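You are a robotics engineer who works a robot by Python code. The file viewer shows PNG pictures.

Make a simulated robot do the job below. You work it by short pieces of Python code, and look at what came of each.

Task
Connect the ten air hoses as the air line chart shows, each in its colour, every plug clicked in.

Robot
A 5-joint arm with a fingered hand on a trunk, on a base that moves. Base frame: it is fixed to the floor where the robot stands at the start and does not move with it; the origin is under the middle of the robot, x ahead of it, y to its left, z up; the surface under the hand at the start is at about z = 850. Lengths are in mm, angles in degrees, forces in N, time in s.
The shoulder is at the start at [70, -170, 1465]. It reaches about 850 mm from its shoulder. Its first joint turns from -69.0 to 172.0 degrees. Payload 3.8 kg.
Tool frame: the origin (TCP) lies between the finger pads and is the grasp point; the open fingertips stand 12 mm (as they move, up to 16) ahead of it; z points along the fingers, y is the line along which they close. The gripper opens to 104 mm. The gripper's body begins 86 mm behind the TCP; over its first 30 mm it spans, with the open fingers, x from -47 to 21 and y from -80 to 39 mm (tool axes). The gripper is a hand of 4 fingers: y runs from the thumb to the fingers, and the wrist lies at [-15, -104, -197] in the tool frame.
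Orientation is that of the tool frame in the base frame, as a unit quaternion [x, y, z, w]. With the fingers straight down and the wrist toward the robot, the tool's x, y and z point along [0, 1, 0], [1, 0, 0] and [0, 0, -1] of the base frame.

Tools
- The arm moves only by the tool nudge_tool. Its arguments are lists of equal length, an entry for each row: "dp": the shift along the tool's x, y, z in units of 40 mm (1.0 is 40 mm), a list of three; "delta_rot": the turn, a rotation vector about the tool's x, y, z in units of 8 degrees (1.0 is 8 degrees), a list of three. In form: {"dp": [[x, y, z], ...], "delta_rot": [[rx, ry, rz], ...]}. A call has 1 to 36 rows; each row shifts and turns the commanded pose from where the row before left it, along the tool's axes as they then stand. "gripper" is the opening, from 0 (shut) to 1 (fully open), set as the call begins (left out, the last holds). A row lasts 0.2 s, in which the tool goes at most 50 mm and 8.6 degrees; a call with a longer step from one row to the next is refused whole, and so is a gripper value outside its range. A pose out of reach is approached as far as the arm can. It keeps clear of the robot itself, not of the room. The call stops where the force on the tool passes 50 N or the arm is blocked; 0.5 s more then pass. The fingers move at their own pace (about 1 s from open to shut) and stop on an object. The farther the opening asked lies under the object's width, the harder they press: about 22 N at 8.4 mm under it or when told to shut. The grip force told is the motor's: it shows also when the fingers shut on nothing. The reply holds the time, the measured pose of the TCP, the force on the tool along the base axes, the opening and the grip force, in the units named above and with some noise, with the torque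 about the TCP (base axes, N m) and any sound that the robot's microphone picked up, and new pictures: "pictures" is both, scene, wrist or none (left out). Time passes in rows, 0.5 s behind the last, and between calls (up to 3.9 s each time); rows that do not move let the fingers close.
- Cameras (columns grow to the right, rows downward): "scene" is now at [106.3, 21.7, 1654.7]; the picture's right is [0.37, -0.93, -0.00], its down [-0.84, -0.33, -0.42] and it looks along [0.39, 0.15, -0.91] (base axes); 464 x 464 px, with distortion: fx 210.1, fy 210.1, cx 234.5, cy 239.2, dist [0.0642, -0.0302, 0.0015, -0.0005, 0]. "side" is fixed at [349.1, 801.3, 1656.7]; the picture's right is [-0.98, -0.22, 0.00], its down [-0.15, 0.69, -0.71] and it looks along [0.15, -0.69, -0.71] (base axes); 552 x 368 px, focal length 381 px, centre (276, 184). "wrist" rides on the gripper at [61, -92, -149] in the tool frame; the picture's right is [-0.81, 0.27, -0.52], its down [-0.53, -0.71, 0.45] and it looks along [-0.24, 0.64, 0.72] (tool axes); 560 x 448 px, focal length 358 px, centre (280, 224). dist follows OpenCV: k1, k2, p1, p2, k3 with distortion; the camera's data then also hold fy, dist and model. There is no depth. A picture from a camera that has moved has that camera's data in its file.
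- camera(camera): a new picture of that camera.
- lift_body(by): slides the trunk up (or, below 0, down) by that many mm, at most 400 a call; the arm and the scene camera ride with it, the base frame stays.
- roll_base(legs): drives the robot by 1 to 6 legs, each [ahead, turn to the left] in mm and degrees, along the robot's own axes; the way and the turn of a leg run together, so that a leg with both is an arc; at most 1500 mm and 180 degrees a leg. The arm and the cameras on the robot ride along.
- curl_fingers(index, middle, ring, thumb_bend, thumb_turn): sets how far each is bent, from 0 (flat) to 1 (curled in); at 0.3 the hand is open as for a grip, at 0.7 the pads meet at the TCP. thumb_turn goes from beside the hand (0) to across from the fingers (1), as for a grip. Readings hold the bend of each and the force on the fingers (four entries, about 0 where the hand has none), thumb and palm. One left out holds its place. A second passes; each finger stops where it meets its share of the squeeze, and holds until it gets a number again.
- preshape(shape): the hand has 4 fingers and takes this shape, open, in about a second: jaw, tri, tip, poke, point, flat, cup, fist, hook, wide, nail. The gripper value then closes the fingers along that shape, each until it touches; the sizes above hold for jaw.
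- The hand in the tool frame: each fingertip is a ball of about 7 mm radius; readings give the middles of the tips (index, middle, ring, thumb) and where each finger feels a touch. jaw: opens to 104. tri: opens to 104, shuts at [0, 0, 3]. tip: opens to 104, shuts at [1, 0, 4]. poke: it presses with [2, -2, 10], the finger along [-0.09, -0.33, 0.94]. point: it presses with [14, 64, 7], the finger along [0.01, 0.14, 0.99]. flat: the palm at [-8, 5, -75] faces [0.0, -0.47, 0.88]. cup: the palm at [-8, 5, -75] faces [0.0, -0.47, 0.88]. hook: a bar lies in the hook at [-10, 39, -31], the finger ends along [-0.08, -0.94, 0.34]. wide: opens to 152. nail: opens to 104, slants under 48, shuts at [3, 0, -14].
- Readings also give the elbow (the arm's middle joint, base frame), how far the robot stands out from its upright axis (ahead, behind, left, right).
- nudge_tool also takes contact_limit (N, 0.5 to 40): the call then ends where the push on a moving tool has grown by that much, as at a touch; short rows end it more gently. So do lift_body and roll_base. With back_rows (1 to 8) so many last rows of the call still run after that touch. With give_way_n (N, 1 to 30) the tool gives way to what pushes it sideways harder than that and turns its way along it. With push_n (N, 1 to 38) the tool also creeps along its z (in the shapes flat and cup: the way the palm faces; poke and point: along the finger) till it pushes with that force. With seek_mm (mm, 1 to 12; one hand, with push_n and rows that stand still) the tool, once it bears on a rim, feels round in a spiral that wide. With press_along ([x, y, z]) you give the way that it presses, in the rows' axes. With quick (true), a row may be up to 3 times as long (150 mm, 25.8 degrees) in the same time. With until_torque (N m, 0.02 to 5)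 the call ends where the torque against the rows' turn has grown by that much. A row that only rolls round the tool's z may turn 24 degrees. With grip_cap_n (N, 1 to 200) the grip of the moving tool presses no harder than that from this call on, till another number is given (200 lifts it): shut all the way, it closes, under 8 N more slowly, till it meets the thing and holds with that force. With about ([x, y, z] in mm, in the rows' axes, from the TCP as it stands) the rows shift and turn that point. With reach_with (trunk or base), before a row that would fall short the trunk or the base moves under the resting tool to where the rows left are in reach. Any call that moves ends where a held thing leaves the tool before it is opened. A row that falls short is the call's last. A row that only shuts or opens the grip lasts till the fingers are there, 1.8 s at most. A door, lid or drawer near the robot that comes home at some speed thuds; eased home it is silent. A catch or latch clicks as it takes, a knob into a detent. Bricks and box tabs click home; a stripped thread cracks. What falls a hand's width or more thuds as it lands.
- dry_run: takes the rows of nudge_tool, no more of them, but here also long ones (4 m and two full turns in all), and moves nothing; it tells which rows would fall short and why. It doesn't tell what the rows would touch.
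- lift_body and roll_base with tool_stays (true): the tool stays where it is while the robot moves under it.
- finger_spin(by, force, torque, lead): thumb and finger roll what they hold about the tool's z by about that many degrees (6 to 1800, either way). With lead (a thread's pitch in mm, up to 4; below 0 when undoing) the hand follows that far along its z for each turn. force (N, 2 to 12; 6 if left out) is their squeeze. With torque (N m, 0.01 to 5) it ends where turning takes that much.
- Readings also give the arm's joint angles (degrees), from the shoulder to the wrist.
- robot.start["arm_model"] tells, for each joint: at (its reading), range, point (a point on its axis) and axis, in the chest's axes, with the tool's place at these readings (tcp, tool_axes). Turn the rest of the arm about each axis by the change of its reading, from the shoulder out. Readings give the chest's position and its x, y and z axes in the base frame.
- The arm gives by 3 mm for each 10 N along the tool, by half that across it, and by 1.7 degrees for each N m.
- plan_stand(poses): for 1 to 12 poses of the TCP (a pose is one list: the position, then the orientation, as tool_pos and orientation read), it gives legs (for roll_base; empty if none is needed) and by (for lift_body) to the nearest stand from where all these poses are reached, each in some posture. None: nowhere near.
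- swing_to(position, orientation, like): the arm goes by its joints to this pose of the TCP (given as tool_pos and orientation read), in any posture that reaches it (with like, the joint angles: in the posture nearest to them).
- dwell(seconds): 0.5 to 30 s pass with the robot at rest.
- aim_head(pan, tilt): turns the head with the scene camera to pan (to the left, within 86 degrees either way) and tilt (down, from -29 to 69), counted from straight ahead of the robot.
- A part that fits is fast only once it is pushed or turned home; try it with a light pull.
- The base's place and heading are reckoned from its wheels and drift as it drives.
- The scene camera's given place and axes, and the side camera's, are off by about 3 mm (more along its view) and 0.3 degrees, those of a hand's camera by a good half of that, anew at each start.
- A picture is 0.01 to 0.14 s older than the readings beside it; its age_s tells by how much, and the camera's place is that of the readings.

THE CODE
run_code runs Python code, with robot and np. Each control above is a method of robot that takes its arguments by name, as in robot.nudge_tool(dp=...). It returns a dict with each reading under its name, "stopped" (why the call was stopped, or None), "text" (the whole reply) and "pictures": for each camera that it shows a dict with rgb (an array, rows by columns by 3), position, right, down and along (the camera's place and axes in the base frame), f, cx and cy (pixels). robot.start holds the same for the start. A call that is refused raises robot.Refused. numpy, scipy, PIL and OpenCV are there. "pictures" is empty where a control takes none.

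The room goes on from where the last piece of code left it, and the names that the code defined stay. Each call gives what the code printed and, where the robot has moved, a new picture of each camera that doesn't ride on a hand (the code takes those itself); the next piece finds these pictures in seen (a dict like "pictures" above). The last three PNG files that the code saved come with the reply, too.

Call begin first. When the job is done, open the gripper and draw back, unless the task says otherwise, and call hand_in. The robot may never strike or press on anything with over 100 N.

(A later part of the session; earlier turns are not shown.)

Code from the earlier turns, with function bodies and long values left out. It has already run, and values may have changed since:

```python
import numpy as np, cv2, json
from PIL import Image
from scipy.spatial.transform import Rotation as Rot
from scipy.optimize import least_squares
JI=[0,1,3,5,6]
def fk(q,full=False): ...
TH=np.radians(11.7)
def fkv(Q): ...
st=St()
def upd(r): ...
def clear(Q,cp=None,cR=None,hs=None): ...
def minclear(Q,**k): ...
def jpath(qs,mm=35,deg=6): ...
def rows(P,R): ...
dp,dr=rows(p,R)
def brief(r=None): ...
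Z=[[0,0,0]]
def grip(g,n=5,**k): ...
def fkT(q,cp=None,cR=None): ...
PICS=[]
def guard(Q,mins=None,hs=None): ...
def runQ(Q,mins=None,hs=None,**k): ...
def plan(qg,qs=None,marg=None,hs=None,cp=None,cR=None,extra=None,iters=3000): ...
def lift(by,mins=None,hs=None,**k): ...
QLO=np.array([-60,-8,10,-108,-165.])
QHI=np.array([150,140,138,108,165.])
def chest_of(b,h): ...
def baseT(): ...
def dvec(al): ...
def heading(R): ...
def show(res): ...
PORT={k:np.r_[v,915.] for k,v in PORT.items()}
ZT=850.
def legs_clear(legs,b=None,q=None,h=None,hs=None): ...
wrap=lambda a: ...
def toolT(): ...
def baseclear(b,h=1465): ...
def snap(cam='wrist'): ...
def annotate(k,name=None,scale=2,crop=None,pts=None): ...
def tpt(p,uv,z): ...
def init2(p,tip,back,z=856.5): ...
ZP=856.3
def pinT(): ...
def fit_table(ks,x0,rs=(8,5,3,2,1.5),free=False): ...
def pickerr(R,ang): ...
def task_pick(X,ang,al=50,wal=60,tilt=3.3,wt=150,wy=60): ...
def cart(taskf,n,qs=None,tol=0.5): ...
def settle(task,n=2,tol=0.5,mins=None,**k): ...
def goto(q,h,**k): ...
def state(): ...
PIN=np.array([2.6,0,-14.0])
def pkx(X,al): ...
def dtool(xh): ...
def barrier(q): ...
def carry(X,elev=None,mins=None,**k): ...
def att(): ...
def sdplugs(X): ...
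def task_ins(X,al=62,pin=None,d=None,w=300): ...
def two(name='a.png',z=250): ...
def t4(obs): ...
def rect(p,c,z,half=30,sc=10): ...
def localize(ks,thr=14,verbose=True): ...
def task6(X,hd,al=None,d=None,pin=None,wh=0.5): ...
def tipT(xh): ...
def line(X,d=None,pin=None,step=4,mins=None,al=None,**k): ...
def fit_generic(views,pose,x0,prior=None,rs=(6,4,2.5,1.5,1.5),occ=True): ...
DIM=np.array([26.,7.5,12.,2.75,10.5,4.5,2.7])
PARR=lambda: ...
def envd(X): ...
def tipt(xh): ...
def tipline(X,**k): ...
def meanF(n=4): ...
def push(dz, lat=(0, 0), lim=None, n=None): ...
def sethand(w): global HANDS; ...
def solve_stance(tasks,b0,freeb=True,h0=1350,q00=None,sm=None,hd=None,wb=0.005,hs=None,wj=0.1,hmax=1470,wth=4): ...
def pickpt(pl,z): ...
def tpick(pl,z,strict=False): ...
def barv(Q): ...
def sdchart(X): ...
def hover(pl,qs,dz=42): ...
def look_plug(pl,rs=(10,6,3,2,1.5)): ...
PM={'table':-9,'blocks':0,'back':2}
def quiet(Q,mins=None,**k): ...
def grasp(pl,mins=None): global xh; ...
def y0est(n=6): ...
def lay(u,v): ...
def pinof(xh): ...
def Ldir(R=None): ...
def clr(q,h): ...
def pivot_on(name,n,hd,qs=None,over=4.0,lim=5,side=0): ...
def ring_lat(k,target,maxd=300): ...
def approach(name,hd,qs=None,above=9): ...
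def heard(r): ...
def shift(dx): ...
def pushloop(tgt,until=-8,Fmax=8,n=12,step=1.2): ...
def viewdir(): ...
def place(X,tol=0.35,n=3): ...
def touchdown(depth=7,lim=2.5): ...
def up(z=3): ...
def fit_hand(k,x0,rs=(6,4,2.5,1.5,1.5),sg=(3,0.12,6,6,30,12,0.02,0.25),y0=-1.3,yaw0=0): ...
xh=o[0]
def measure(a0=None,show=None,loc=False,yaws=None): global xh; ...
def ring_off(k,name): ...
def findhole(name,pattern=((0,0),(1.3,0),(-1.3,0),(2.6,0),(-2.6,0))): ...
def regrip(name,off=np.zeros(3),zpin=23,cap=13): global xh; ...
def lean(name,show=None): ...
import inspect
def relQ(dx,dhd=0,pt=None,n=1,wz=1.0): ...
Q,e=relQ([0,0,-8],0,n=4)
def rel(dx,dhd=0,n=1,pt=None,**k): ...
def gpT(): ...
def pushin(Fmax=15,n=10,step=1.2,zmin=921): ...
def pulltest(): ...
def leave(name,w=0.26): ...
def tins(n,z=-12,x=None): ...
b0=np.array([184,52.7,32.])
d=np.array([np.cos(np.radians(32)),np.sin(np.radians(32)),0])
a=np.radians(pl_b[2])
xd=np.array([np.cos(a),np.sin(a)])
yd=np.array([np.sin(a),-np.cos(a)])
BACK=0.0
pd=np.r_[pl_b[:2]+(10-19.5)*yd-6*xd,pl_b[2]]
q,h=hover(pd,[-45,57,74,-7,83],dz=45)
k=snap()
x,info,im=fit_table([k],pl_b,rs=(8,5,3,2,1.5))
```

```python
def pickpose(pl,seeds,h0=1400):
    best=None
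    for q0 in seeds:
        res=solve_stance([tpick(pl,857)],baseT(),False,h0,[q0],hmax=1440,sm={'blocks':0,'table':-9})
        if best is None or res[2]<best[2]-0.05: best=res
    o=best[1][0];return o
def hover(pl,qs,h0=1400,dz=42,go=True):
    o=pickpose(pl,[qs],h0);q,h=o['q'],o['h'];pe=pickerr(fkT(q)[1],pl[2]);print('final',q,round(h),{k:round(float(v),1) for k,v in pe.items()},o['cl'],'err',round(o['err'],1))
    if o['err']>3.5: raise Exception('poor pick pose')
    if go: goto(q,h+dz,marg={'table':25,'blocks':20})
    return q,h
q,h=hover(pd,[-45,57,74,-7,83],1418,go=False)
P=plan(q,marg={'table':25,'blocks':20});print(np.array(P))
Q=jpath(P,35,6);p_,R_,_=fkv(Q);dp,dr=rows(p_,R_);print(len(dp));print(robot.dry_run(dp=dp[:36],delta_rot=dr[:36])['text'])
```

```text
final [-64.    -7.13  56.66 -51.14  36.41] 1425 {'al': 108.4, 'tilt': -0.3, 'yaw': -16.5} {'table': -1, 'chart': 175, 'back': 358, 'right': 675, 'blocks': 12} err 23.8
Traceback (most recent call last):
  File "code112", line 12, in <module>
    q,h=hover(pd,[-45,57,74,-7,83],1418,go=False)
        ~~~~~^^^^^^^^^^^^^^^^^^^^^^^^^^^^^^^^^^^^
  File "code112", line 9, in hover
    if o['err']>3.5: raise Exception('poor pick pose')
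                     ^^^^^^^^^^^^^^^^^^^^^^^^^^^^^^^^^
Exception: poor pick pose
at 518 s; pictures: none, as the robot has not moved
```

```python
cp,cR=chest_of(baseT(),1418);p_,R_=fkT(np.array([-45,57,74,-7,83.]),cp,cR);print(p_+R_@PIN,pickerr(R_,100.8),pd,pl_b,baseT())
for q0 in([10,20,80,-50,0],[-45,57,74,-7,83],[-20,10,110,-60,20],[0,90,100,-40,80]):
  for P_ in(pl_b,pd):
    res=solve_stance([tpick(P_,857)],baseT(),False,1400,[q0]);o=res[1][0];print(q0,o['q'].round(),round(o['h']),round(o['err'],1),round(o['hd']),list(o['cl'].values()))
```

```text
[128.99 390.23 866.25] {'al': np.float64(104.8), 'tilt': np.float64(47.1), 'yaw': np.float64(-12.5)} [436.89 -29.51 100.76] [445.11 -21.84 100.76] [-115.41  254.36   44.21]
[10, 20, 80, -50, 0] [-64.  10.  35. -67.  46.] 1467 21.6 -25 [-1, 183, 351, 683, 9]
[10, 20, 80, -50, 0] [-64.   9.  37. -69.  45.] 1464 22.2 -25 [-1, 176, 359, 675, 13]
[-45, 57, 74, -7, 83] [-58.  -8.  54. -19.  55.] 1350 18.0 -18 [-2, 179, 348, 602, 7]
[-45, 57, 74, -7, 83] [-59.  -8.  54. -21.  56.] 1351 19.6 -21 [-2, 171, 356, 601, 10]
[-20, 10, 110, -60, 20] [-64.  -8.  96. -97.   4.] 1354 110.9 -12 [-3, 290, 348, 792, 0]
[-20, 10, 110, -60, 20] [-64.  -8.  98. -99.   3.] 1351 119.0 -12 [-3, 290, 355, 792, 5]
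[0, 90, 100, -40, 80] [  8.   1.  57. -21.  16.] 1418 0.0 11 [-1, 133, 352, 585, 11]
[0, 90, 100, -40, 80] [  9.  -2.  55. -19.  14.] 1430 0.0 11 [-1, 127, 360, 588, 14]
at 518 s; pictures: none, as the robot has not moved
```

```python
import dis,builtins,types
def gl(c):
    s={i.argval for i in dis.get_instructions(c) if i.opname in('LOAD_GLOBAL','LOAD_NAME')}
    for x in c.co_consts:
        if isinstance(x,types.CodeType): s|=gl(x)
    return s
use={}
for n_,f_ in list(globals().items()):
    if inspect.isfunction(f_) and f_.__globals__ is globals():
        for g_ in gl(f_.__code__):
            if g_ in globals() and not callable(globals()[g_]) and not inspect.ismodule(globals()[g_]): use.setdefault(g_,[]).append(n_)
for g_,v_ in use.items(): print(g_,v_[:6])
print(robot.start['arm_model'])
```

```text
JP ['fk', 'fkv']
T0R ['fk', 'fkv']
T0p ['fk', 'fkv']
JA ['fk', 'fkv']
q0 ['fk', 'fkv']
TH ['toT', 'toW', 'full_ba', 'pTR']
st ['upd', 'o2t', 't2o', 'chestT', 'brief', 'moderr']
JI ['upd', 'logposes']
LOG ['upd', 'logposes', 'y0est']
HANDS ['spheres']
CHV ['sdchart']
CH ['sdchart']
BLOCKS ['envd']
ZT ['envd']
KNOWN ['brief', 'push', 'quiet']
Z ['grip', 'snap', 'track', 'meanF']
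robot ['grip', 'snap', '_runQ', 'lift', 'look_at', 'drive']
QHI ['solve_view', 'plan', 'solve_stance', 'wrist_solve', 'ik', 'ikc']
CAMp0 ['solve_view', 'ba2', 'setcam', 'addpic', 'camT_par', 'viewdir']
QLO ['solve_view', 'plan', 'solve_stance', 'wrist_solve', 'ik', 'ikc']
CAMR0 ['solve_view', 'ba2', 'setcam', 'camT_par']
MARG ['plan', 'ikc']
PICS ['px', 'c4', 't4', 'ba_f', 'ba2', 'addpic']
PIN ['handmodel', 'task_ins', 'task_pick', 'pickmap', 'pinT', 'tk']
SM ['solve_stance']
AT ['wrist_solve', 'eval_st']
LEGS ['baseclear_v']
_PC ['sample_pick', 'pickmap']
PORT ['match', 'ba2', 'pickmap', 'annotate', 'getobs', 'full_ba']
names ['ba_f', 'ba2']
OBS ['ba_f', 'ba2']
DIM ['draw_plug', 'fit_table', 'fit_hand']
ZP ['fit_table']
pl ['pk', 'pkf', 'pkx']
PLUGS ['sdplugs', 'leave']
AL ['task6', 'line']
IM ['line', 'push', 'pivot_on', 'approach', 'place', 'rel']
xh ['tipline', 'push', 'grasp', 'measure', 'pivot_on', 'approach']
BACK ['pickpt', 'grasp']
PM ['grasp']
GP ['relQ', 'gpT']
xh0 ['tins']
{'at': [-52.66, 146.67, 0.0, 116.9, 0.0, -26.61, 146.69], 'range': [[-66.0, 170.0], [-23.0, 147.0], [0.0, 0.0], [2.0, 144.0], [0.0, 0.0], [-115.0, 115.0], [-172.0, 172.0]], 'point': [[69.9, -100.1, 0.1], [69.9, -169.3, 0.1], [137.6, -225.2, 51.7], [313.4, -355.8, 148.7], [360.9, -347.8, 66.3], [407.2, -299.9, -114.6], [440.4, -299.7, -158.5]], 'axis': [[0.0, -1.0, 0.0002], [-0.6066, 0.0002, 0.795], [0.0, 0.0, 0.0], [0.4368, 0.8356, 0.3331], [0.0, 0.0, 0.0], [0.4368, 0.8356, 0.3331], [0.6031, 0.0027, -0.7976]], 'slides': [False, False, False, False, False, False, False], 'tcp': [512.0, -284.3, -311.7], 'tool_axes': [[-0.0015, 1.0, 0.0022], [1.0, 0.0014, 0.0017], [0.0017, 0.0022, -1.0]]}
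at 518 s; pictures: none, as the robot has not moved
```

```python
_Q0REF=np.array(robot.start['arm_model']['at'])[JI]
for k_ in('fk','fkv'): exec(inspect.getsource(globals()[k_]).replace('q0[i]','_Q0REF[i]'),globals())
p_,R_=fk(st.q);print(st.cR@p_+st.cp-st.p,np.degrees(Rot.from_matrix(st.R@(st.cR@R_).T).magnitude()))
import copy
_PROT={n_:copy.deepcopy(globals()[n_]) for n_ in('JP','JA','T0R','T0p','TH','JI','CHV','CH','ZT','Z','QHI','QLO','CAMp0','CAMR0','PIN','LEGS','DIM','ZP','GP')}
def sane():
    for n_,v_ in _PROT.items():
        if repr(v_)!=repr(globals()[n_]): raise Exception('global changed '+n_)
    p,R=fk(st.q);e=np.linalg.norm(st.cR@p+st.cp-st.p);a=np.degrees(Rot.from_matrix(st.R@(st.cR@R).T).magnitude())
    if e>9 or a>4: raise Exception(f'model off {e} {a}')
_guard0=guard
def guard(Q,mins=None,hs=None): sane();return _guard0(Q,mins,hs)
sane();print(TH,Z,ZT,ZP,PIN,DIM)
q,h=hover(pd,[-45,57,74,-7,83],1418,go=False)
def stances():
  b0=np.array([184,52.7,32.]);d=np.array([np.cos(np.radians(32)),np.sin(np.radians(32)),0])
  for s in(0,80,160,240):
    for pl in([405,-30,112],[440,-8,100],[440,30,90]):
      best=None
      for th,qq in((10,[-20,10,90,-30,10]),(32,[-20,10,110,-60,20]),(-10,[0,10,90,-30,0])):
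        b=b0-s*d;b[2]=th
        res=solve_stance([tpick(pl,857)],b,'turn',1400,[qq],hmax=1440,wth=1)
        if best is None or res[2]<best[2]: best=res
      o=best[1][0];print(s,pl,best[0].round(),round(best[2],1),o['q'].round(),round(o['h']),round(o['err'],1),round(o['hd']),list(o['cl'].values()))
stances()
```

```text
[0.69 0.82 1.19] 0.19822339472449585
0.20420352248333654 [[0, 0, 0]] 850.0 856.3 [  2.6   0.  -14. ] [26.    7.5  12.    2.75 10.5   4.5   2.7 ]
final [-43.56  54.9   71.47  -5.38  80.28] 1430 {'al': 90.0, 'tilt': 0.0, 'yaw': -0.2} {'table': -1, 'chart': 127, 'back': 360, 'right': 588, 'blocks': 14} err 0.0
0 [405, -30, 112] [184.  53.  22.] 0.1 [-50.   1. 112. -25.   1.] 1440 0.0 22 [-2, 114, 392, 507, 44]
0 [440, -8, 100] [184.  53.  11.] 3.2 [-40.  -8. 110. -33.  -7.] 1440 2.4 14 [-2, 139, 357, 572, 13]
0 [440, 30, 90] [184.  53.  19.] 78.4 [-41.  -8. 110. -30.   5.] 1440 12.5 21 [-2, 157, 356, 578, 12]
80 [405, -30, 112] [116.  10.  21.] 0.0 [-38.  -2. 110. -36.  -3.] 1440 0.0 22 [-2, 114, 392, 506, 44]
80 [440, -8, 100] [116.  10.  15.] 17.5 [-29.  -8. 106. -40.  -4.] 1440 5.9 20 [-2, 126, 357, 536, 13]
80 [440, 30, 90] [116.  10.  20.] 113.0 [-30.  -8. 105. -37.   7.] 1440 15.0 25 [-2, 147, 356, 548, 12]
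160 [405, -30, 112] [ 48. -32.  16.] 0.4 [-23.  -8. 103. -43. -11.] 1440 0.6 23 [-2, 112, 391, 497, 44]
160 [440, -8, 100] [ 48. -32.  17.] 35.5 [-17.  -8.  98. -44.  -2.] 1440 8.4 24 [-2, 117, 357, 498, 13]
160 [440, 30, 90] [ 48. -32.  21.] 143.3 [-17.  -8.  97. -42.   8.] 1440 16.9 28 [-2, 136, 356, 508, 12]
240 [405, -30, 112] [-20. -74.  42.] 0.5 [-24.  22. 134. -76.  34.] 1284 0.4 23 [-2, 69, 391, 368, 44]
240 [440, -8, 100] [-20. -74.  49.] 4.4 [-23.  32. 133. -83.  57.] 1272 2.8 15 [-1, 35, 357, 370, 13]
240 [440, 30, 90] [-20. -74.  50.] 75.1 [-19.  27. 131. -82.  58.] 1274 12.2 20 [-1, 34, 355, 403, 12]
at 518 s; pictures: none, as the robot has not moved
```

```python
q,h=hover(pd,[-45,57,74,-7,83],1418,dz=45)
k=snap();x,info,im=fit_table([k],pl_b,rs=(8,5,3,2,1.5));print(x,info['inl']);annotate(k,'a.png',2);state()
```

```text
final [-43.56  54.9   71.47  -5.38  80.28] 1430 {'al': 90.0, 'tilt': 0.0, 'yaw': -0.2} {'table': -1, 'chart': 127, 'back': 360, 'right': 588, 'blocks': 14} err 0.0
[444.19 -21.02 100.41 856.29   0.01   0.15] 0.84
  pin [428.91 -30.8  902.82] F [0.0, 0.1, -0.1] [0.13, -0.22, 0.32] w 25.1 ff 0.0 [0.0, 0.0, 0.0, 0.0, 0.1, 0.0] tips [[2.4, 18.5, -13.9], [2.2, -21.2, -15.5]] touch None h 1475.8
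at 521 s; pictures: scene, side, a.png
```

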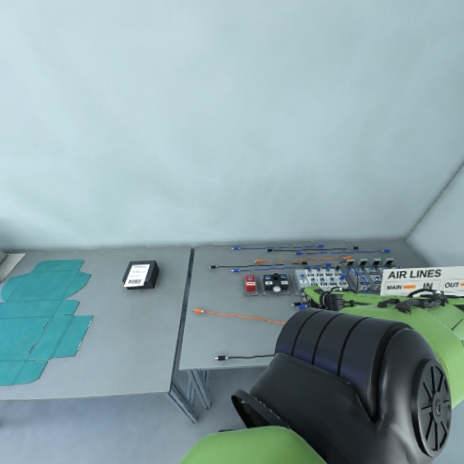

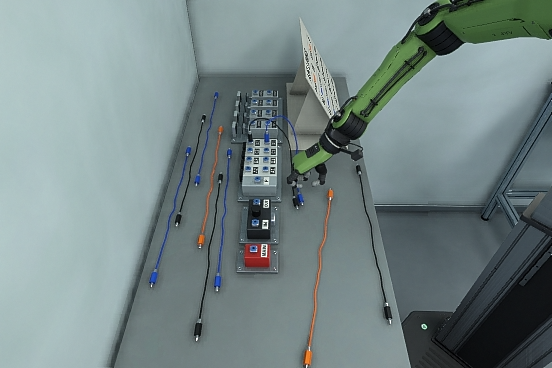

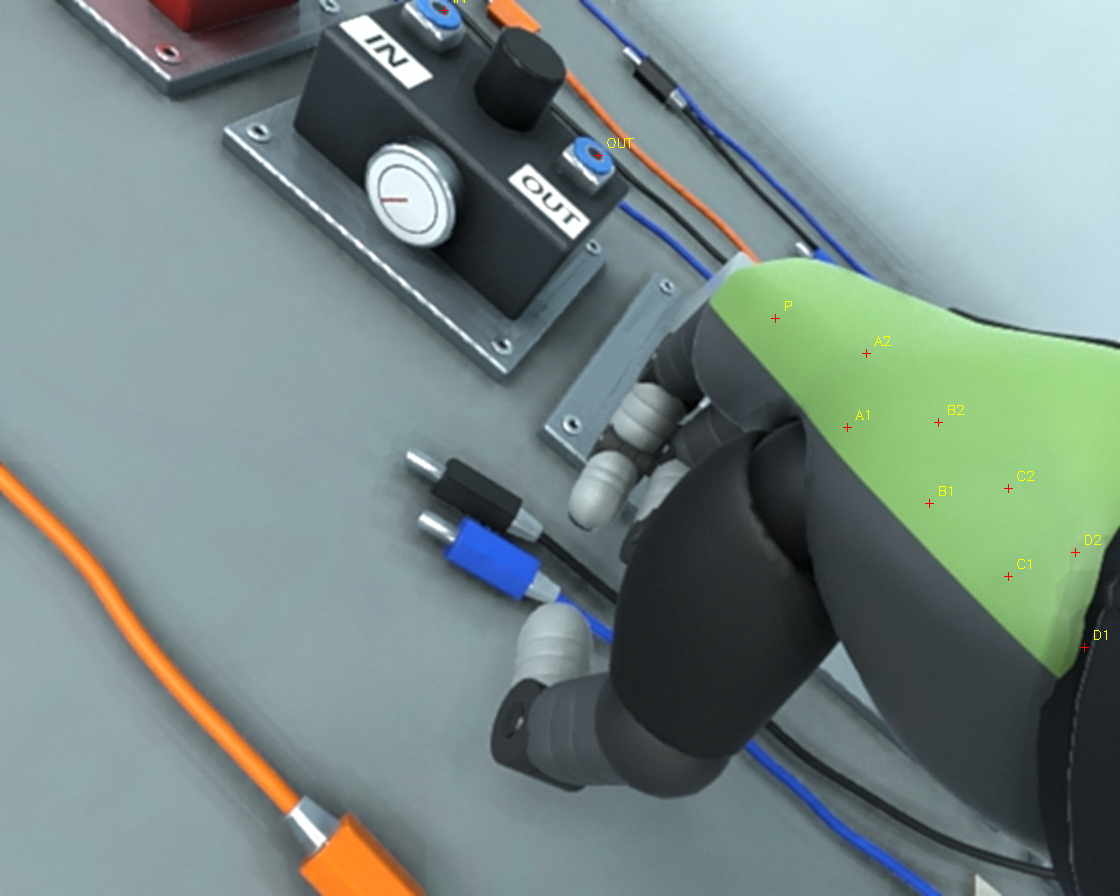

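```python
pl_b=x[:3].copy()
def axes(pl): a=np.radians(pl[2]);return np.array([np.cos(a),np.sin(a)]),np.array([np.sin(a),-np.cos(a)])
def gopick(pl,z,n=2,**k):
    p0=pinT();return quiet(cart(lambda s:task_pick(p0+(pickpt(pl,z)-p0)*s,pl[2],al=90,tilt=0,wy=50,wt=200,wal=60),n),PM,**k)
xd,yd=axes(pl_b);pd=np.r_[pl_b[:2]+(10-18.5)*yd-6*xd,pl_b[2]]
gopick(pd,900);lift(-26,mins=PM);e=settle(tpick(pd,875),mins=PM);print(e)
r=gopick(pd,857,12,contact_limit=2.5);state();k1=snap()
z=pinT()[2]+0.8;pe=np.r_[pd[:2]-32*yd,pd[2]];gopick(pd,z,1);gopick(pe,z,12,contact_limit=6);state();k2=snap()
gopick(np.r_[pe[:2]+3*yd,pd[2]],z+8,2);lift(35,mins=PM);k=snap()
Image.fromarray(np.hstack([annotate(j,None,2.5,(130,180,380,400)) for j in(k1,k2,k)])).save('a.png')
```

```text
[-0.67 -0.23 -0.31  2.99 -1.19 -1.17]
  pin [436.78 -30.12 862.66] F [-1.4, 0.1, 0.2] None w 25.7 ff 0.0 [0.8, 0.0, 0.0, 0.0, 0.1, 0.0] tips [[2.4, 19.7, -13.7], [2.2, -21.2, -15.5]] touch [[4.4, 27.1, -8.7], None, None, None] h 1452.5
  pin [405.37 -34.07 865.08] F [0.0, -0.4, -0.2] None w 24.6 ff 0.1 [0.1, 0.0, 0.0, 0.0, 0.3, 0.0] tips [[1.1, 19.6, -13.5], [2.2, -21.2, -15.5]] touch [None, None, None, [0.9, -44.7, -10.9]] h 1452.6
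at 533 s; pictures: scene, side, a.png
```

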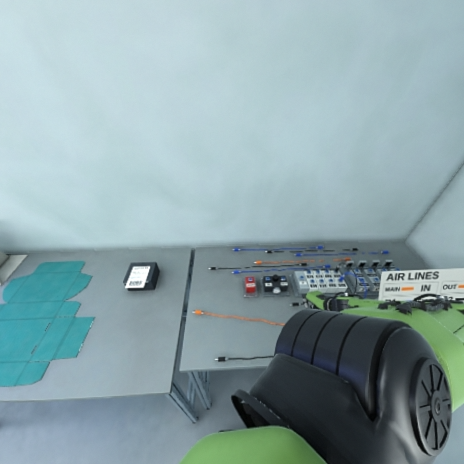

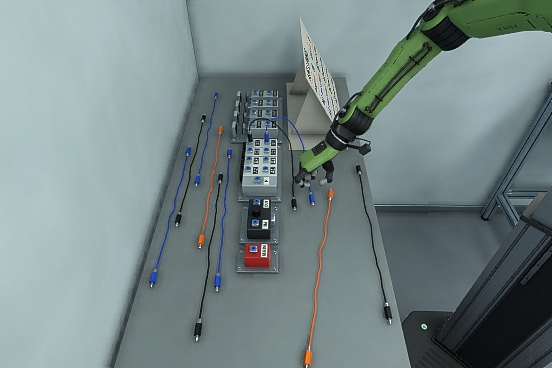

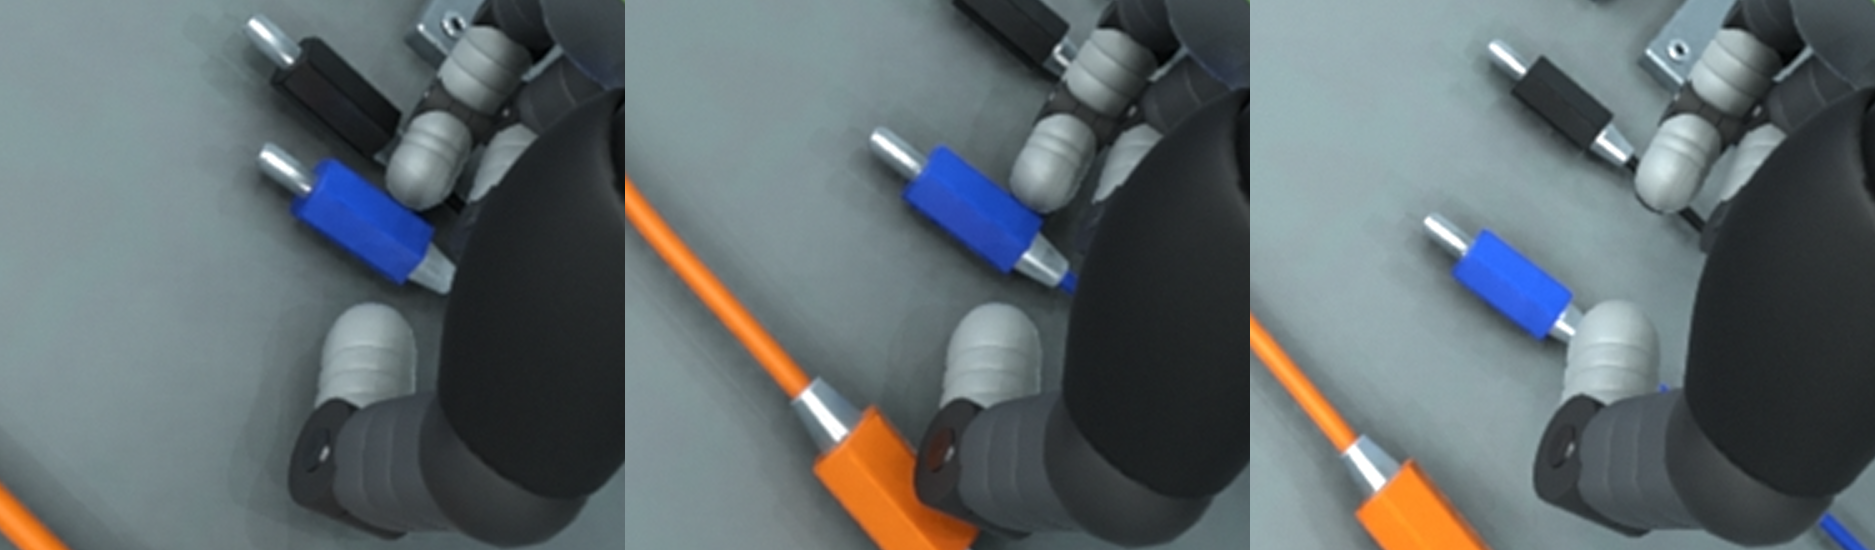

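```python
p=PICS[k]
def crop2px(x,y,i=2): return np.array([130+(x-625*i)/2.5,180+y/2.5])
x0=init2(p,crop2px(1427,217),crop2px(1590,332));xb,info,im1=fit_table([k],x0,rs=(5,3,2,1.5));print(xb,info['inl'])
x0=init2(p,crop2px(1492,43),crop2px(1632,160));xk,info,im2=fit_table([k],x0,rs=(5,3,2,1.5));print(xk,info['inl'])
a_=tpt(p,crop2px(1352,442),856.3);b_=tpt(p,crop2px(1390,485),856.3);print(a_,b_)
x0=[*(a_[:2]+[0,-23.5]),-90];xo,info,im3=fit_table([k],x0,rs=(8,5,3,2,1.5));print(xo,info['inl'])
Image.fromarray(np.hstack([im1,im2,im3])).save('a.png')
```

```text
[411.63 -20.61  94.8  856.26   0.06  -0.17] 0.86
[462.42  -1.32  92.6  856.24   0.03  -0.98] 0.83
[362.06 -14.99 856.3 ] [360.52 -26.18 856.3 ]
[357.56 -37.83 -95.4  856.23  -0.03  -0.5 ] 0.65
at 533 s; pictures: a.png
```

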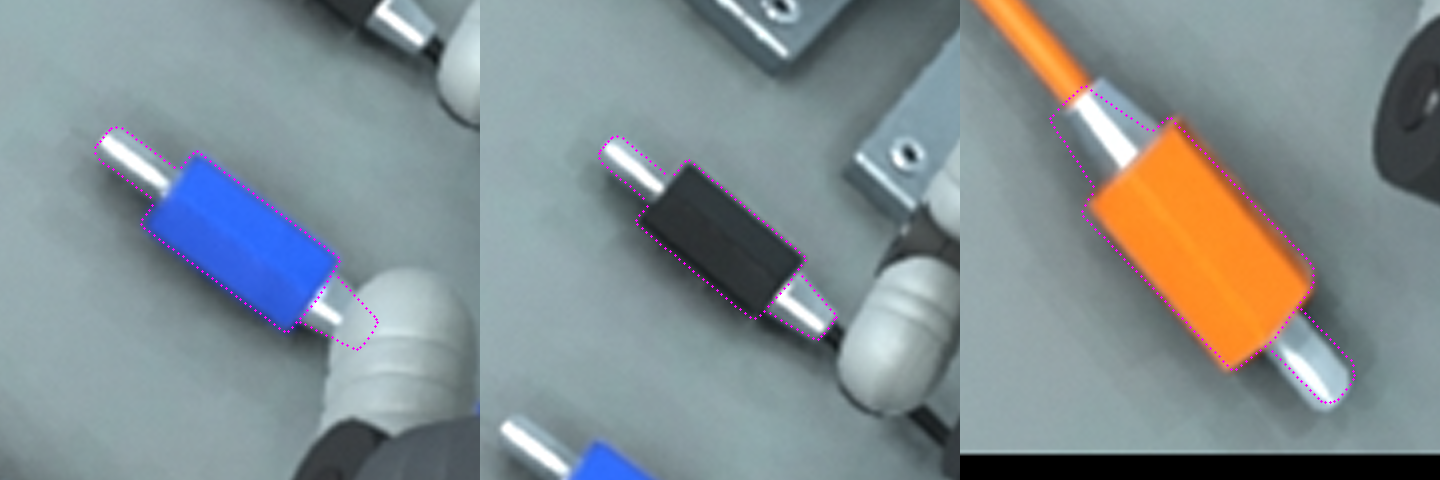

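```python
def grasp(pl,mins=None,pn=3.5):
    global xh
    mins=mins or PM
    dz=min(st.cp[2]-1130,pinT()[2]-876)
    gopick(pl,pinT()[2],max(1,int(np.linalg.norm(pinT()[:2]-pl[:2])/12)))
    if dz>1: lift(-dz,mins=mins)
    gopick(pl,866,3);e=settle(tpick(pl,866),mins=mins);print('err',e[:3],{k:round(float(v),1) for k,v in pickerr(toolT()[1],pl[2]).items()})
    r=gopick(pl,853,13,contact_limit=3.0);state()
    if pinT()[2]>858.8: raise Exception('touched high')
    r=grip(0.0,8,grip_cap_n=5,push_n=pn);state();sethand(10)
    gopick(pl,pinT()[2]+16,4);grip(0,4,grip_cap_n=10);state()
    if st.r['finger forces'][0]<5 or st.r['width']<4: raise Exception('bad grip')
    k=snap();xh,info,im=fit_hand(k,[2.6+BACK,-1.3,-14,-2,90,0],y0=y0est(4));print(xh,info['inl']);return im
BACK=1.0
grip(0.205,5);sethand(21)
pl=xb[:3].copy();pl[0]+=0.8
im=grasp(pl);Image.fromarray(im).save('a.png')
```

```text
err [0.65 0.54 0.04] {'al': 88.5, 'tilt': 0.5, 'yaw': 1.5}
  pin [413.46 -22.48 856.2 ] F [-0.1, 0.7, 0.8] None w 21.8 ff 0.0 [0.7, 0.1, 0.1, 0.0, 0.0, 0.0] tips [[2.0, 17.5, -13.5], [1.9, -19.2, -14.6]] touch [[5.9, 13.9, -6.6], None, None, None] h 1457.9
  pin [413.85 -22.96 855.99] F [-0.6, -0.2, 3.5] [-0.81, -0.21, 3.8] w 11.3 ff 5.6 [6.4, 0.0, 0.0, 0.0, 5.1, 0.1] tips [[3.0, 12.1, -15.7], [2.7, -14.1, -16.0]] touch [[4.4, 10.1, -12.2], None, None, [2.5, -8.2, -14.2]] h 1458.8
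  pin [413.27 -20.2  872.18] F [0.3, 0.8, 0.3] [-0.21, -0.26, -0.16] w 8.2 ff 10.0 [8.0, 0.0, 0.2, 0.0, 8.0, 0.1] tips [[2.3, 9.6, -14.3], [2.0, -12.8, -15.0]] touch [[2.8, 5.9, -15.1], None, None, [2.1, -7.5, -14.3]] h 1459.1
[  2.36  -0.57 -11.37  -5.    95.41  45.5 ] 0.93
at 547 s; pictures: scene, side, a.png
```

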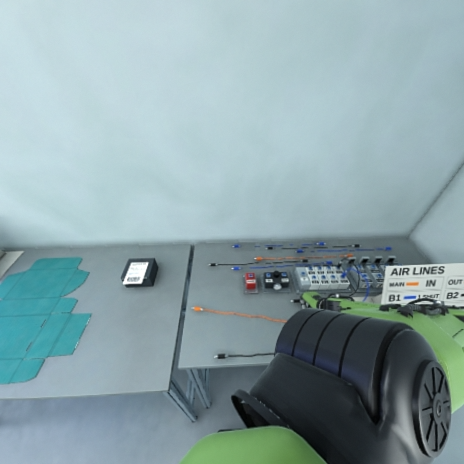

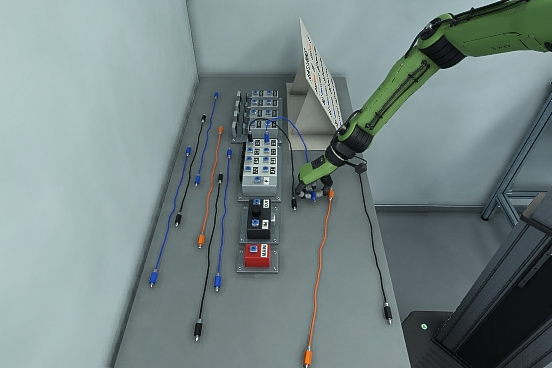

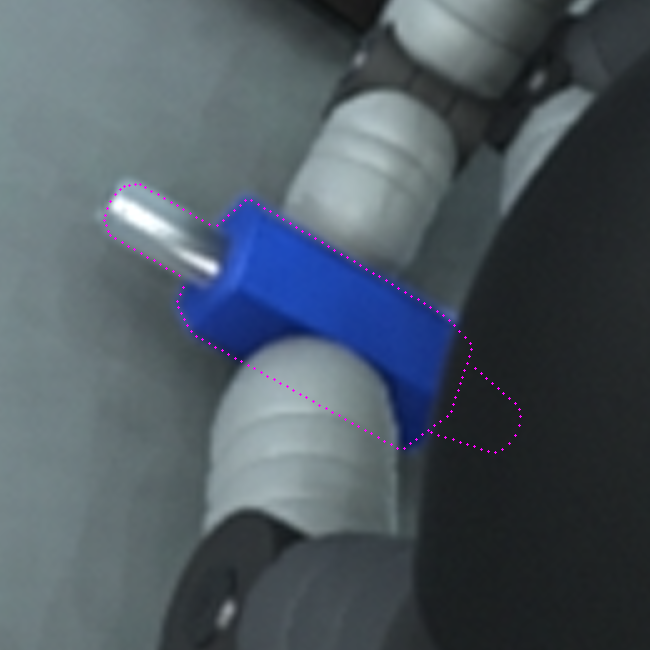

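```python
def stepb(b,leg,s=1.0):
    L,t=leg[0]*s,leg[1]*s;a=np.radians(b[2])
    if abs(t)<1e-6: return np.array([b[0]+L*np.cos(a),b[1]+L*np.sin(a),b[2]])
    tr=np.radians(t);R=L/tr;return np.array([b[0]+R*(np.sin(a+tr)-np.sin(a)),b[1]-R*(np.cos(a+tr)-np.cos(a)),b[2]+t])
def hold_q(X,b,leg,qs,h,wp=0.3,elev=-20):
    bs=[stepb(b,leg,s) for s in(0,.5,1)];ch=[chest_of(x,h) for x in bs]
    def f(q):
        p,R=fkT(q,*ch[1]);d=R@dvec(62);res=[wp*(p+R@PIN-X)*[1,1,1.5],0.5*barrier(q),0.15*(q-qs)*[1,1,.7,.7,.5],[8*(np.arcsin(np.clip(d[2],-1,1))-np.radians(elev))]]
        for cp,cR in ch: res.append([1.0*max(0,60-v[0]) for k,v in clear(q,cp,cR).items()])
        return np.concatenate(res)
    s=least_squares(f,np.clip(qs,QLO+.01,QHI-.01),bounds=(QLO,QHI),max_nfev=40);q=s.x;P=[];C=[]
    for cp,cR in ch: p,R=fkT(q,cp,cR);P.append(p+R@PIN);C.append(min(v[0] for v in clear(q,cp,cR).values()))
    return q,np.array(P),min(C)
def sublegs(legs,X,b,mm=170):
    out=[]
    for leg in legs:
        n=int(np.ceil((abs(leg[0])+abs(np.radians(leg[1]))*np.linalg.norm(X[:2]-b[:2]))/mm));out+=[[leg[0]/n,leg[1]/n]]*n;b=stepb(b,leg)
    return out
def direct(bg,b=None,s1=0):
    b=baseT() if b is None else b;bg=np.array(bg,float);p1=stepb(bg,[-s1,0]);d=p1[:2]-b[:2];L=np.linalg.norm(d);a=np.degrees(np.arctan2(d[1],d[0]));c=[]
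    for sg in(1,-1):
        aa=wrap(a if sg>0 else a+180);legs=[[0,wrap(aa-b[2])],[sg*L,0],[0,wrap(bg[2]-aa)],[s1,0]];c.append([[float(x),float(y)] for x,y in legs if abs(x)>1 or abs(y)>0.2])
    return min(c,key=lambda l:sum(abs(y) for x,y in l))
def travel(legs,X,anchor=None,go=False,mm=170,q=None,h=None,b=None,elev=-20,maxd=370):
    X=np.array(X,float);b=baseT() if b is None else np.array(b,float);q=st.q.copy() if q is None else q;h=st.cp[2] if h is None else h
    for leg in sublegs(legs,X,b,mm):
        if go: b=baseT();q=st.q.copy();h=st.cp[2]
        q,P,c=hold_q(X,b,leg,q,h,elev=elev);t=0 if anchor is None else np.linalg.norm(P-(PORT[anchor]+[0,0,36]),axis=1).max();b2=stepb(b,leg);bc=min(baseclear(x,h).min() for x in(b,stepb(b,leg,.5),b2))
        if not go: print(np.round(leg),q.round(),P[0].round(),P[2].round(),'clr',round(c),'tether',round(t),'base',round(bc))
        if go:
            if t>maxd or c<35 or bc<20: raise Exception(f'travel {t} {c} {bc}')
            runQ(jpath([st.q,q],35,6),mins={'blocks':30,'table':40,'chart':30});cl=legs_clear([leg])
            if min(v for kk,v in cl.items() if kk!='base')<28 or cl['base']<15: raise Exception(f'drive guard {cl}')
            r=upd(robot.roll_base(legs=[leg]));st.epoch+=1
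            if r['stopped'] or np.linalg.norm(r['force'])>5: brief();raise Exception('base stopped')
        b=b2
    if go: print('  base',baseT(),att(),st.r['finger forces'][0::4],st.r['width'])
    return q,b
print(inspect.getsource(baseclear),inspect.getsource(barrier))
lift(1485-st.cp[2]);carry([440,-70,1040],-20);print(st.q,att())
legs=direct([180,52,32],s1=40);print(legs);travel(legs,[500,-130,1060],'D1')
```

```text
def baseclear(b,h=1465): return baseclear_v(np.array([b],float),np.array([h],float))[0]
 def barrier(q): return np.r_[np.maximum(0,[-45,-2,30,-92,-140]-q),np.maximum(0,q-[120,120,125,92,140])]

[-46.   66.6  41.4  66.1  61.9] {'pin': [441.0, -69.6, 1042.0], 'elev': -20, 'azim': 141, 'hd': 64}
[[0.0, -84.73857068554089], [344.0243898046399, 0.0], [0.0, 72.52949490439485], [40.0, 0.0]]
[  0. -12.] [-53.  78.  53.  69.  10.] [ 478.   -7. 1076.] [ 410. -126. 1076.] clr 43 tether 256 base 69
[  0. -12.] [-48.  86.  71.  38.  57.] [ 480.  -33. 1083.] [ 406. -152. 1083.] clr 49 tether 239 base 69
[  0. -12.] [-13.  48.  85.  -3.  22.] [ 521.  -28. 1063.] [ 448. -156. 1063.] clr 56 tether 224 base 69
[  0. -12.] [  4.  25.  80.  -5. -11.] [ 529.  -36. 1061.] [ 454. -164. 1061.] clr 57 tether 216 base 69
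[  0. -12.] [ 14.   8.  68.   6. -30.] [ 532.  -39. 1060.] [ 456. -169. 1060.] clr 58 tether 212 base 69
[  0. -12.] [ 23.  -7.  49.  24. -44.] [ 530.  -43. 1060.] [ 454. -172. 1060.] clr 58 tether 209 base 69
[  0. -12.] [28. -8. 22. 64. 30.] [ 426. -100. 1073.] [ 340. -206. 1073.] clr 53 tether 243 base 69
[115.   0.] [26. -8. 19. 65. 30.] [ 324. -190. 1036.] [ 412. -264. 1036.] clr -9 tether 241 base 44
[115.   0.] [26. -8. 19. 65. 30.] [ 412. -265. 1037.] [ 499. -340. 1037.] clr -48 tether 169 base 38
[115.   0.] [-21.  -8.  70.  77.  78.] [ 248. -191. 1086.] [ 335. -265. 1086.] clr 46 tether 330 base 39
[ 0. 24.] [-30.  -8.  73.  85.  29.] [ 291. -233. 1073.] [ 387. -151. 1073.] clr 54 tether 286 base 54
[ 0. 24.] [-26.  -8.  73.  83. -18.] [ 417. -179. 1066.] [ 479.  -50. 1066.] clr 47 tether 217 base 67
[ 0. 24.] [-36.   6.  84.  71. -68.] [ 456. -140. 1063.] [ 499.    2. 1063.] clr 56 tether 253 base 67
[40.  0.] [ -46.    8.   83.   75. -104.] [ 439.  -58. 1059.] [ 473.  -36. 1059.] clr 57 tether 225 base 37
at 551 s; pictures: scene, side
```

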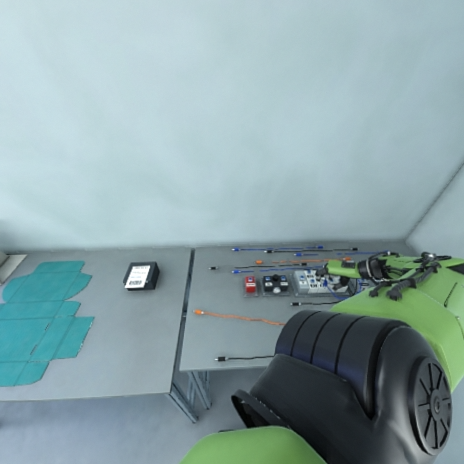

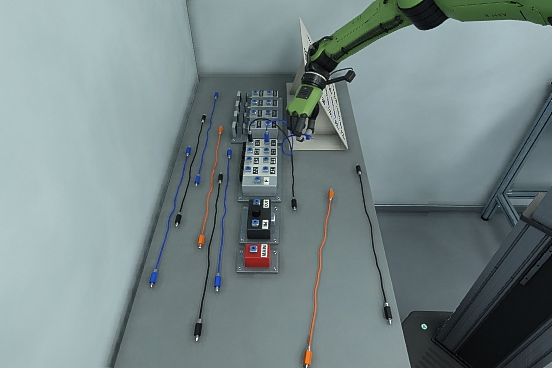

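```python
def hold_q(X,b,leg,qs,h,wp=0.3,elev=None,pref=(-55,60)):
    bs=[stepb(b,leg,s) for s in(0,.5,1)];ch=[chest_of(x,h) for x in bs]
    def f(q):
        p,R=fkT(q,*ch[1]);res=[wp*(p+R@PIN-X)*[1,1,1.2],0.5*barrier(q),0.05*(q-qs),[0.15*(q[3]-pref[0]),0.3*(q[4]-pref[1])]]
        for cp,cR in ch: res.append([1.5*max(0,60-v[0]) for k,v in clear(q,cp,cR).items()])
        return np.concatenate(res)
    s=least_squares(f,np.clip(qs,QLO+.01,QHI-.01),bounds=(QLO,QHI),max_nfev=40);q=s.x;P=[];C=[]
    for cp,cR in ch: p,R=fkT(q,cp,cR);P.append(p+R@PIN);C.append(min(v[0] for v in clear(q,cp,cR).values()))
    return q,np.array(P),min(C)
XH=np.array([480,-110,1090.])
qh,P_,c_=hold_q(XH,baseT(),[0,0],np.array([-30,60,90,-50,60.]),st.cp[2]);print(qh,P_[0],c_)
Qp=plan(qh,marg={'chart':40,'blocks':40,'table':50});Qj=jpath(Qp,50,12);print(len(Qp))
for q_ in Qj[::2]: p_,R_=fkT(q_);print(q_.round(),(p_+R_@PIN).round(),list(minclear(q_).values()))
b1=stepb(baseT(),[-200,0]);legs=[[-200.,0.]]+direct([180,52,32],b=b1,s1=0);print(legs);travel(legs,XH,'D1',q=qh)
```

```text
[-46.71  71.95  96.12 -84.31  58.76] [ 482.07 -110.17 1088.33] 123.3510388927086
3
[-46.  67.  41.  66.  62.] [ 441.  -70. 1042.] [181, 28, 354, 474, 152]
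[-46.  67.  45.  56.  62.] [ 461.  -69. 1028.] [167, 29, 337, 491, 130]
[-46.  68.  51.  40.  61.] [ 485.  -71. 1008.] [148, 39, 317, 518, 101]
[-46.  68.  56.  25.  61.] [503. -76. 994.] [136, 58, 300, 546, 80]
[-46.  69.  62.   9.  61.] [517. -82. 988.] [129, 81, 288, 574, 70]
[-46.  69.  68.  -6.  60.] [525. -90. 988.] [129, 107, 282, 589, 69]
[-46.  70.  73. -22.  60.] [527. -97. 996.] [137, 128, 280, 589, 77]
[-46.  70.  79. -38.  60.] [ 522. -104. 1010.] [151, 138, 284, 590, 91]
[-47.  71.  85. -53.  59.] [ 512. -110. 1031.] [171, 135, 292, 591, 112]
[-47.  71.  90. -69.  59.] [ 496. -113. 1057.] [198, 124, 305, 591, 141]
[-47.  72.  96. -84.  59.] [ 474. -114. 1088.] [227, 118, 325, 592, 173]
[[-200.0, 0.0], [0.0, -52.368273713828486], [443.25189984822526, 0.0], [0.0, 40.159197932682446]]
[-100.    0.] [-46.  75.  97. -76.  59.] [ 517.  -75. 1089.] [ 446. -145. 1089.] clr 81 tether 204 base 69
[-100.    0.] [-37.  75.  91. -56.  60.] [ 516.  -75. 1090.] [ 444. -145. 1090.] clr 76 tether 205 base 65
[  0. -10.] [ -6.  56.  87. -57.  48.] [ 494.  -24. 1096.] [ 456. -158. 1096.] clr 59 tether 250 base 65
[  0. -10.] [  3.  44.  86. -39.  38.] [ 488.  -14. 1098.] [ 452. -148. 1098.] clr 59 tether 260 base 65
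[  0. -10.] [ 17.  26.  78. -35.  30.] [ 496.   -4. 1098.] [ 462. -139. 1098.] clr 58 tether 267 base 65
[  0. -10.] [ 28.  12.  71. -37.  18.] [ 497.   -2. 1102.] [ 463. -137. 1102.] clr 58 tether 270 base 65
[  0. -10.] [ 23.  -1.  76. -36.  55.] [ 448.   11. 1105.] [ 417. -115. 1105.] clr 56 tether 296 base 65
[148.   0.] [ 25.  -4.  76. -50.  62.] [ 409.  -82. 1089.] [ 555. -103. 1089.] clr 59 tether 240 base 65
[148.   0.] [ -3.  -6. 110. -52.  64.] [ 409.  -84. 1089.] [ 555. -105. 1089.] clr 59 tether 239 base 80
[148.   0.] [-21.  -8. 132. -68.  67.] [ 415.  -86. 1084.] [ 562. -107. 1084.] clr 59 tether 231 base 37
[ 0. 20.] [-34.  -8. 138. -69.  73.] [ 478. -103. 1064.] [ 513.    9. 1064.] clr 56 tether 258 base 37
[ 0. 20.] [-57.  40. 138. -30.  46.] [ 453. -101. 1064.] [ 489.    2. 1064.] clr 57 tether 255 base 37
at 551 s; pictures: none, as the robot has not moved
```

```python
def pivot_task(name,n,hd,over=4.0,x=None):
    x=xh if x is None else x;n=np.array([n[0],n[1],0.]);pn=pinof(x);lev=np.linalg.norm(tipt(x)-pn);Xe=PORT[name]-n*11.25+n*over;Xe[2]=903.2+lev
    return task_ins(Xe-6*n,69,pin=pn)
bC=np.array([181,50,32.])
for nm in('3S','3O','2S','2O'):
    res=solve_stance([pivot_task(nm,(1,0),-140)],bC,False,1400,[[9,46,22,-105,56]],hd=[-140],sm={'blocks':3});print('piv',nm,end=' ');show(res)
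for nm in('3S','3O'):
    res=solve_stance([tins(nm)],bC,False,1400,[[9,46,22,-105,56]],hd=[-140],sm={'blocks':3});print('ins',nm,end=' ');show(res)
q_,b_=travel(legs[:2],XH,'D1',q=qh)
q_,b_=travel(legs[2:3],[610,-110,1080],'D1',q=q_,b=b_)
q_,b_=travel(legs[3:],[670,-190,1070],'D1',q=q_,b=b_)
cp,cR=chest_of(bC,1485);Qp=plan([9,46,22,-105,56],qs=q_,cp=cp,cR=cR,marg={'chart':25,'blocks':40})
for x_ in jpath(Qp,60,15): p_,R_=fkT(x_,cp,cR);print(x_.round(),(p_+R_@PIN).round(),round(heading(R_)),list(minclear(x_,cp=cp,cR=cR).values()))
```

```text
piv 3S base [181.  50.  32.] cost 1.2 [ 38.45 450.    37.46 311.15 385.  ]
    q [ 10.  44.  18. -98.  57.] h 1433 err 0.5 hd -141 [54, 52, 103, 245, 3]
piv 3O base [181.  50.  32.] cost 1.4 [ 38.45 450.    37.46 311.15 385.  ]
    q [   9.   49.   30. -108.   52.] h 1380 err 0.4 hd -139 [54, 35, 58, 246, 11]
piv 2S base [181.  50.  32.] cost 1.0 [ 38.45 450.    37.46 311.15 385.  ]
    q [   7.   38.   28. -106.   63.] h 1462 err 0.1 hd -140 [54, 47, 105, 308, 6]
piv 2O base [181.  50.  32.] cost 81.3 [ 38.45 450.    37.46 311.15 385.  ]
    q [  22.   44.   14. -108.   60.] h 1405 err 12.1 hd -151 [60, 84, 47, 302, 13]
ins 3S base [181.  50.  32.] cost 1.6 [ 38.45 450.    37.46 311.15 385.  ]
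    q [   9.   46.   23. -106.   56.] h 1397 err 0.1 hd -143 [39, 35, 86, 244, 3]
ins 3O base [181.  50.  32.] cost 147.9 [ 38.45 450.    37.46 311.15 385.  ]
    q [   9.   49.   30. -108.   52.] h 1369 err 17.0 hd -139 [49, 33, 55, 240, 6]
[-100.    0.] [-46.  75.  97. -76.  59.] [ 517.  -75. 1089.] [ 446. -145. 1089.] clr 81 tether 204 base 69
[-100.    0.] [-37.  75.  91. -56.  60.] [ 516.  -75. 1090.] [ 444. -145. 1090.] clr 76 tether 205 base 65
[  0. -10.] [ -6.  56.  87. -57.  48.] [ 494.  -24. 1096.] [ 456. -158. 1096.] clr 59 tether 250 base 65
[  0. -10.] [  3.  44.  86. -39.  38.] [ 488.  -14. 1098.] [ 452. -148. 1098.] clr 59 tether 260 base 65
[  0. -10.] [ 17.  26.  78. -35.  30.] [ 496.   -4. 1098.] [ 462. -139. 1098.] clr 58 tether 267 base 65
[  0. -10.] [ 28.  12.  71. -37.  18.] [ 497.   -2. 1102.] [ 463. -137. 1102.] clr 58 tether 270 base 65
[  0. -10.] [ 23.  -1.  76. -36.  55.] [ 448.   11. 1105.] [ 417. -115. 1105.] clr 56 tether 296 base 65
[148.   0.] [ 51.  -3.  26. -22.  61.] [ 516.  -99. 1088.] [ 662. -120. 1088.] clr 64 tether 208 base 65
[148.   0.] [ 58.  -3.  29. -83.  59.] [ 539. -100. 1079.] [ 686. -121. 1079.] clr 95 tether 216 base 80
[148.   0.] [ -2.  -6. 112. -61.  60.] [ 538. -101. 1080.] [ 684. -122. 1080.] clr 70 tether 214 base 37
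[ 0. 13.] [ -5.  12. 123. -78.  59.] [ 615. -229. 1091.] [ 668. -121. 1091.] clr 59 tether 213 base 37
[ 0. 13.] [-23.  42. 123. -57.  60.] [ 630. -252. 1083.] [ 688. -139. 1083.] clr 59 tether 213 base 37
[ 0. 13.] [-40.  67. 124. -59.  60.] [ 639. -245. 1070.] [ 695. -131. 1070.] clr 92 tether 212 base 37
[-40.  67. 124. -59.  60.] [ 696. -133. 1069.] -2 [211, 133, 111, 328, 151]
[-37.  65. 116. -62.  60.] [ 727. -181. 1061.] -14 [203, 132, 77, 333, 147]
[-33.  64. 109. -66.  59.] [ 751. -233. 1056.] -27 [197, 129, 51, 338, 155]
[-29.  62. 101. -69.  59.] [ 764. -284. 1052.] -39 [194, 128, 36, 345, 151]
[-25.  60.  93. -73.  59.] [ 768. -333. 1049.] -50 [190, 123, 31, 352, 148]
[-21.  59.  85. -76.  58.] [ 762. -376. 1046.] -61 [187, 117, 33, 338, 144]
[-18.  57.  77. -80.  58.] [ 748. -413. 1041.] -72 [183, 112, 41, 301, 136]
[-14.  56.  69. -83.  58.] [ 727. -443. 1036.] -83 [177, 107, 57, 270, 127]
[-10.  54.  61. -87.  57.] [ 701. -464. 1030.] -94 [172, 104, 78, 244, 119]
[ -6.  52.  53. -91.  57.] [ 671. -476. 1024.] -104 [165, 100, 75, 226, 112]
[ -2.  51.  46. -94.  57.] [ 639. -480. 1018.] -114 [159, 97, 74, 217, 103]
[  1.  49.  38. -98.  57.] [ 606. -474. 1013.] -124 [152, 95, 77, 218, 95]
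[   5.   48.   30. -101.   56.] [ 574. -461. 1010.] -134 [138, 95, 82, 227, 91]
[   9.   46.   22. -105.   56.] [ 544. -441. 1009.] -143 [124, 76, 89, 245, 73]
at 551 s; pictures: none, as the robot has not moved
```

```python
runQ(jpath([st.q,qh],25,5),mins={'chart':25})
travel([[-200.,0.]],XH,'D1',go=True)
lg=direct(bC);print(lg)
travel(lg[:1],XH,'D1',go=True)
lg=direct(bC);print(lg);two('a.png',150)
```

```text
base [-259.31  119.02   43.91] {'pin': [441.9, -145.4, 1088.0], 'elev': -72, 'azim': 92, 'hd': -23} [8.7, 8.7] 8.1
[[0.0, -52.81778187313145], [445.6854369020093, 0.0], [0.0, 40.90870609198541]]
  base [-260.18  114.09   -8.39] {'pin': [457.8, -128.0, 1107.2], 'elev': -17, 'azim': 67, 'hd': -8} [8.2, 8.2] 8.3
[[445.8126644100753, 0.0], [0.0, 40.26609125914533]]
at 579 s; pictures: scene, side, a.png
```

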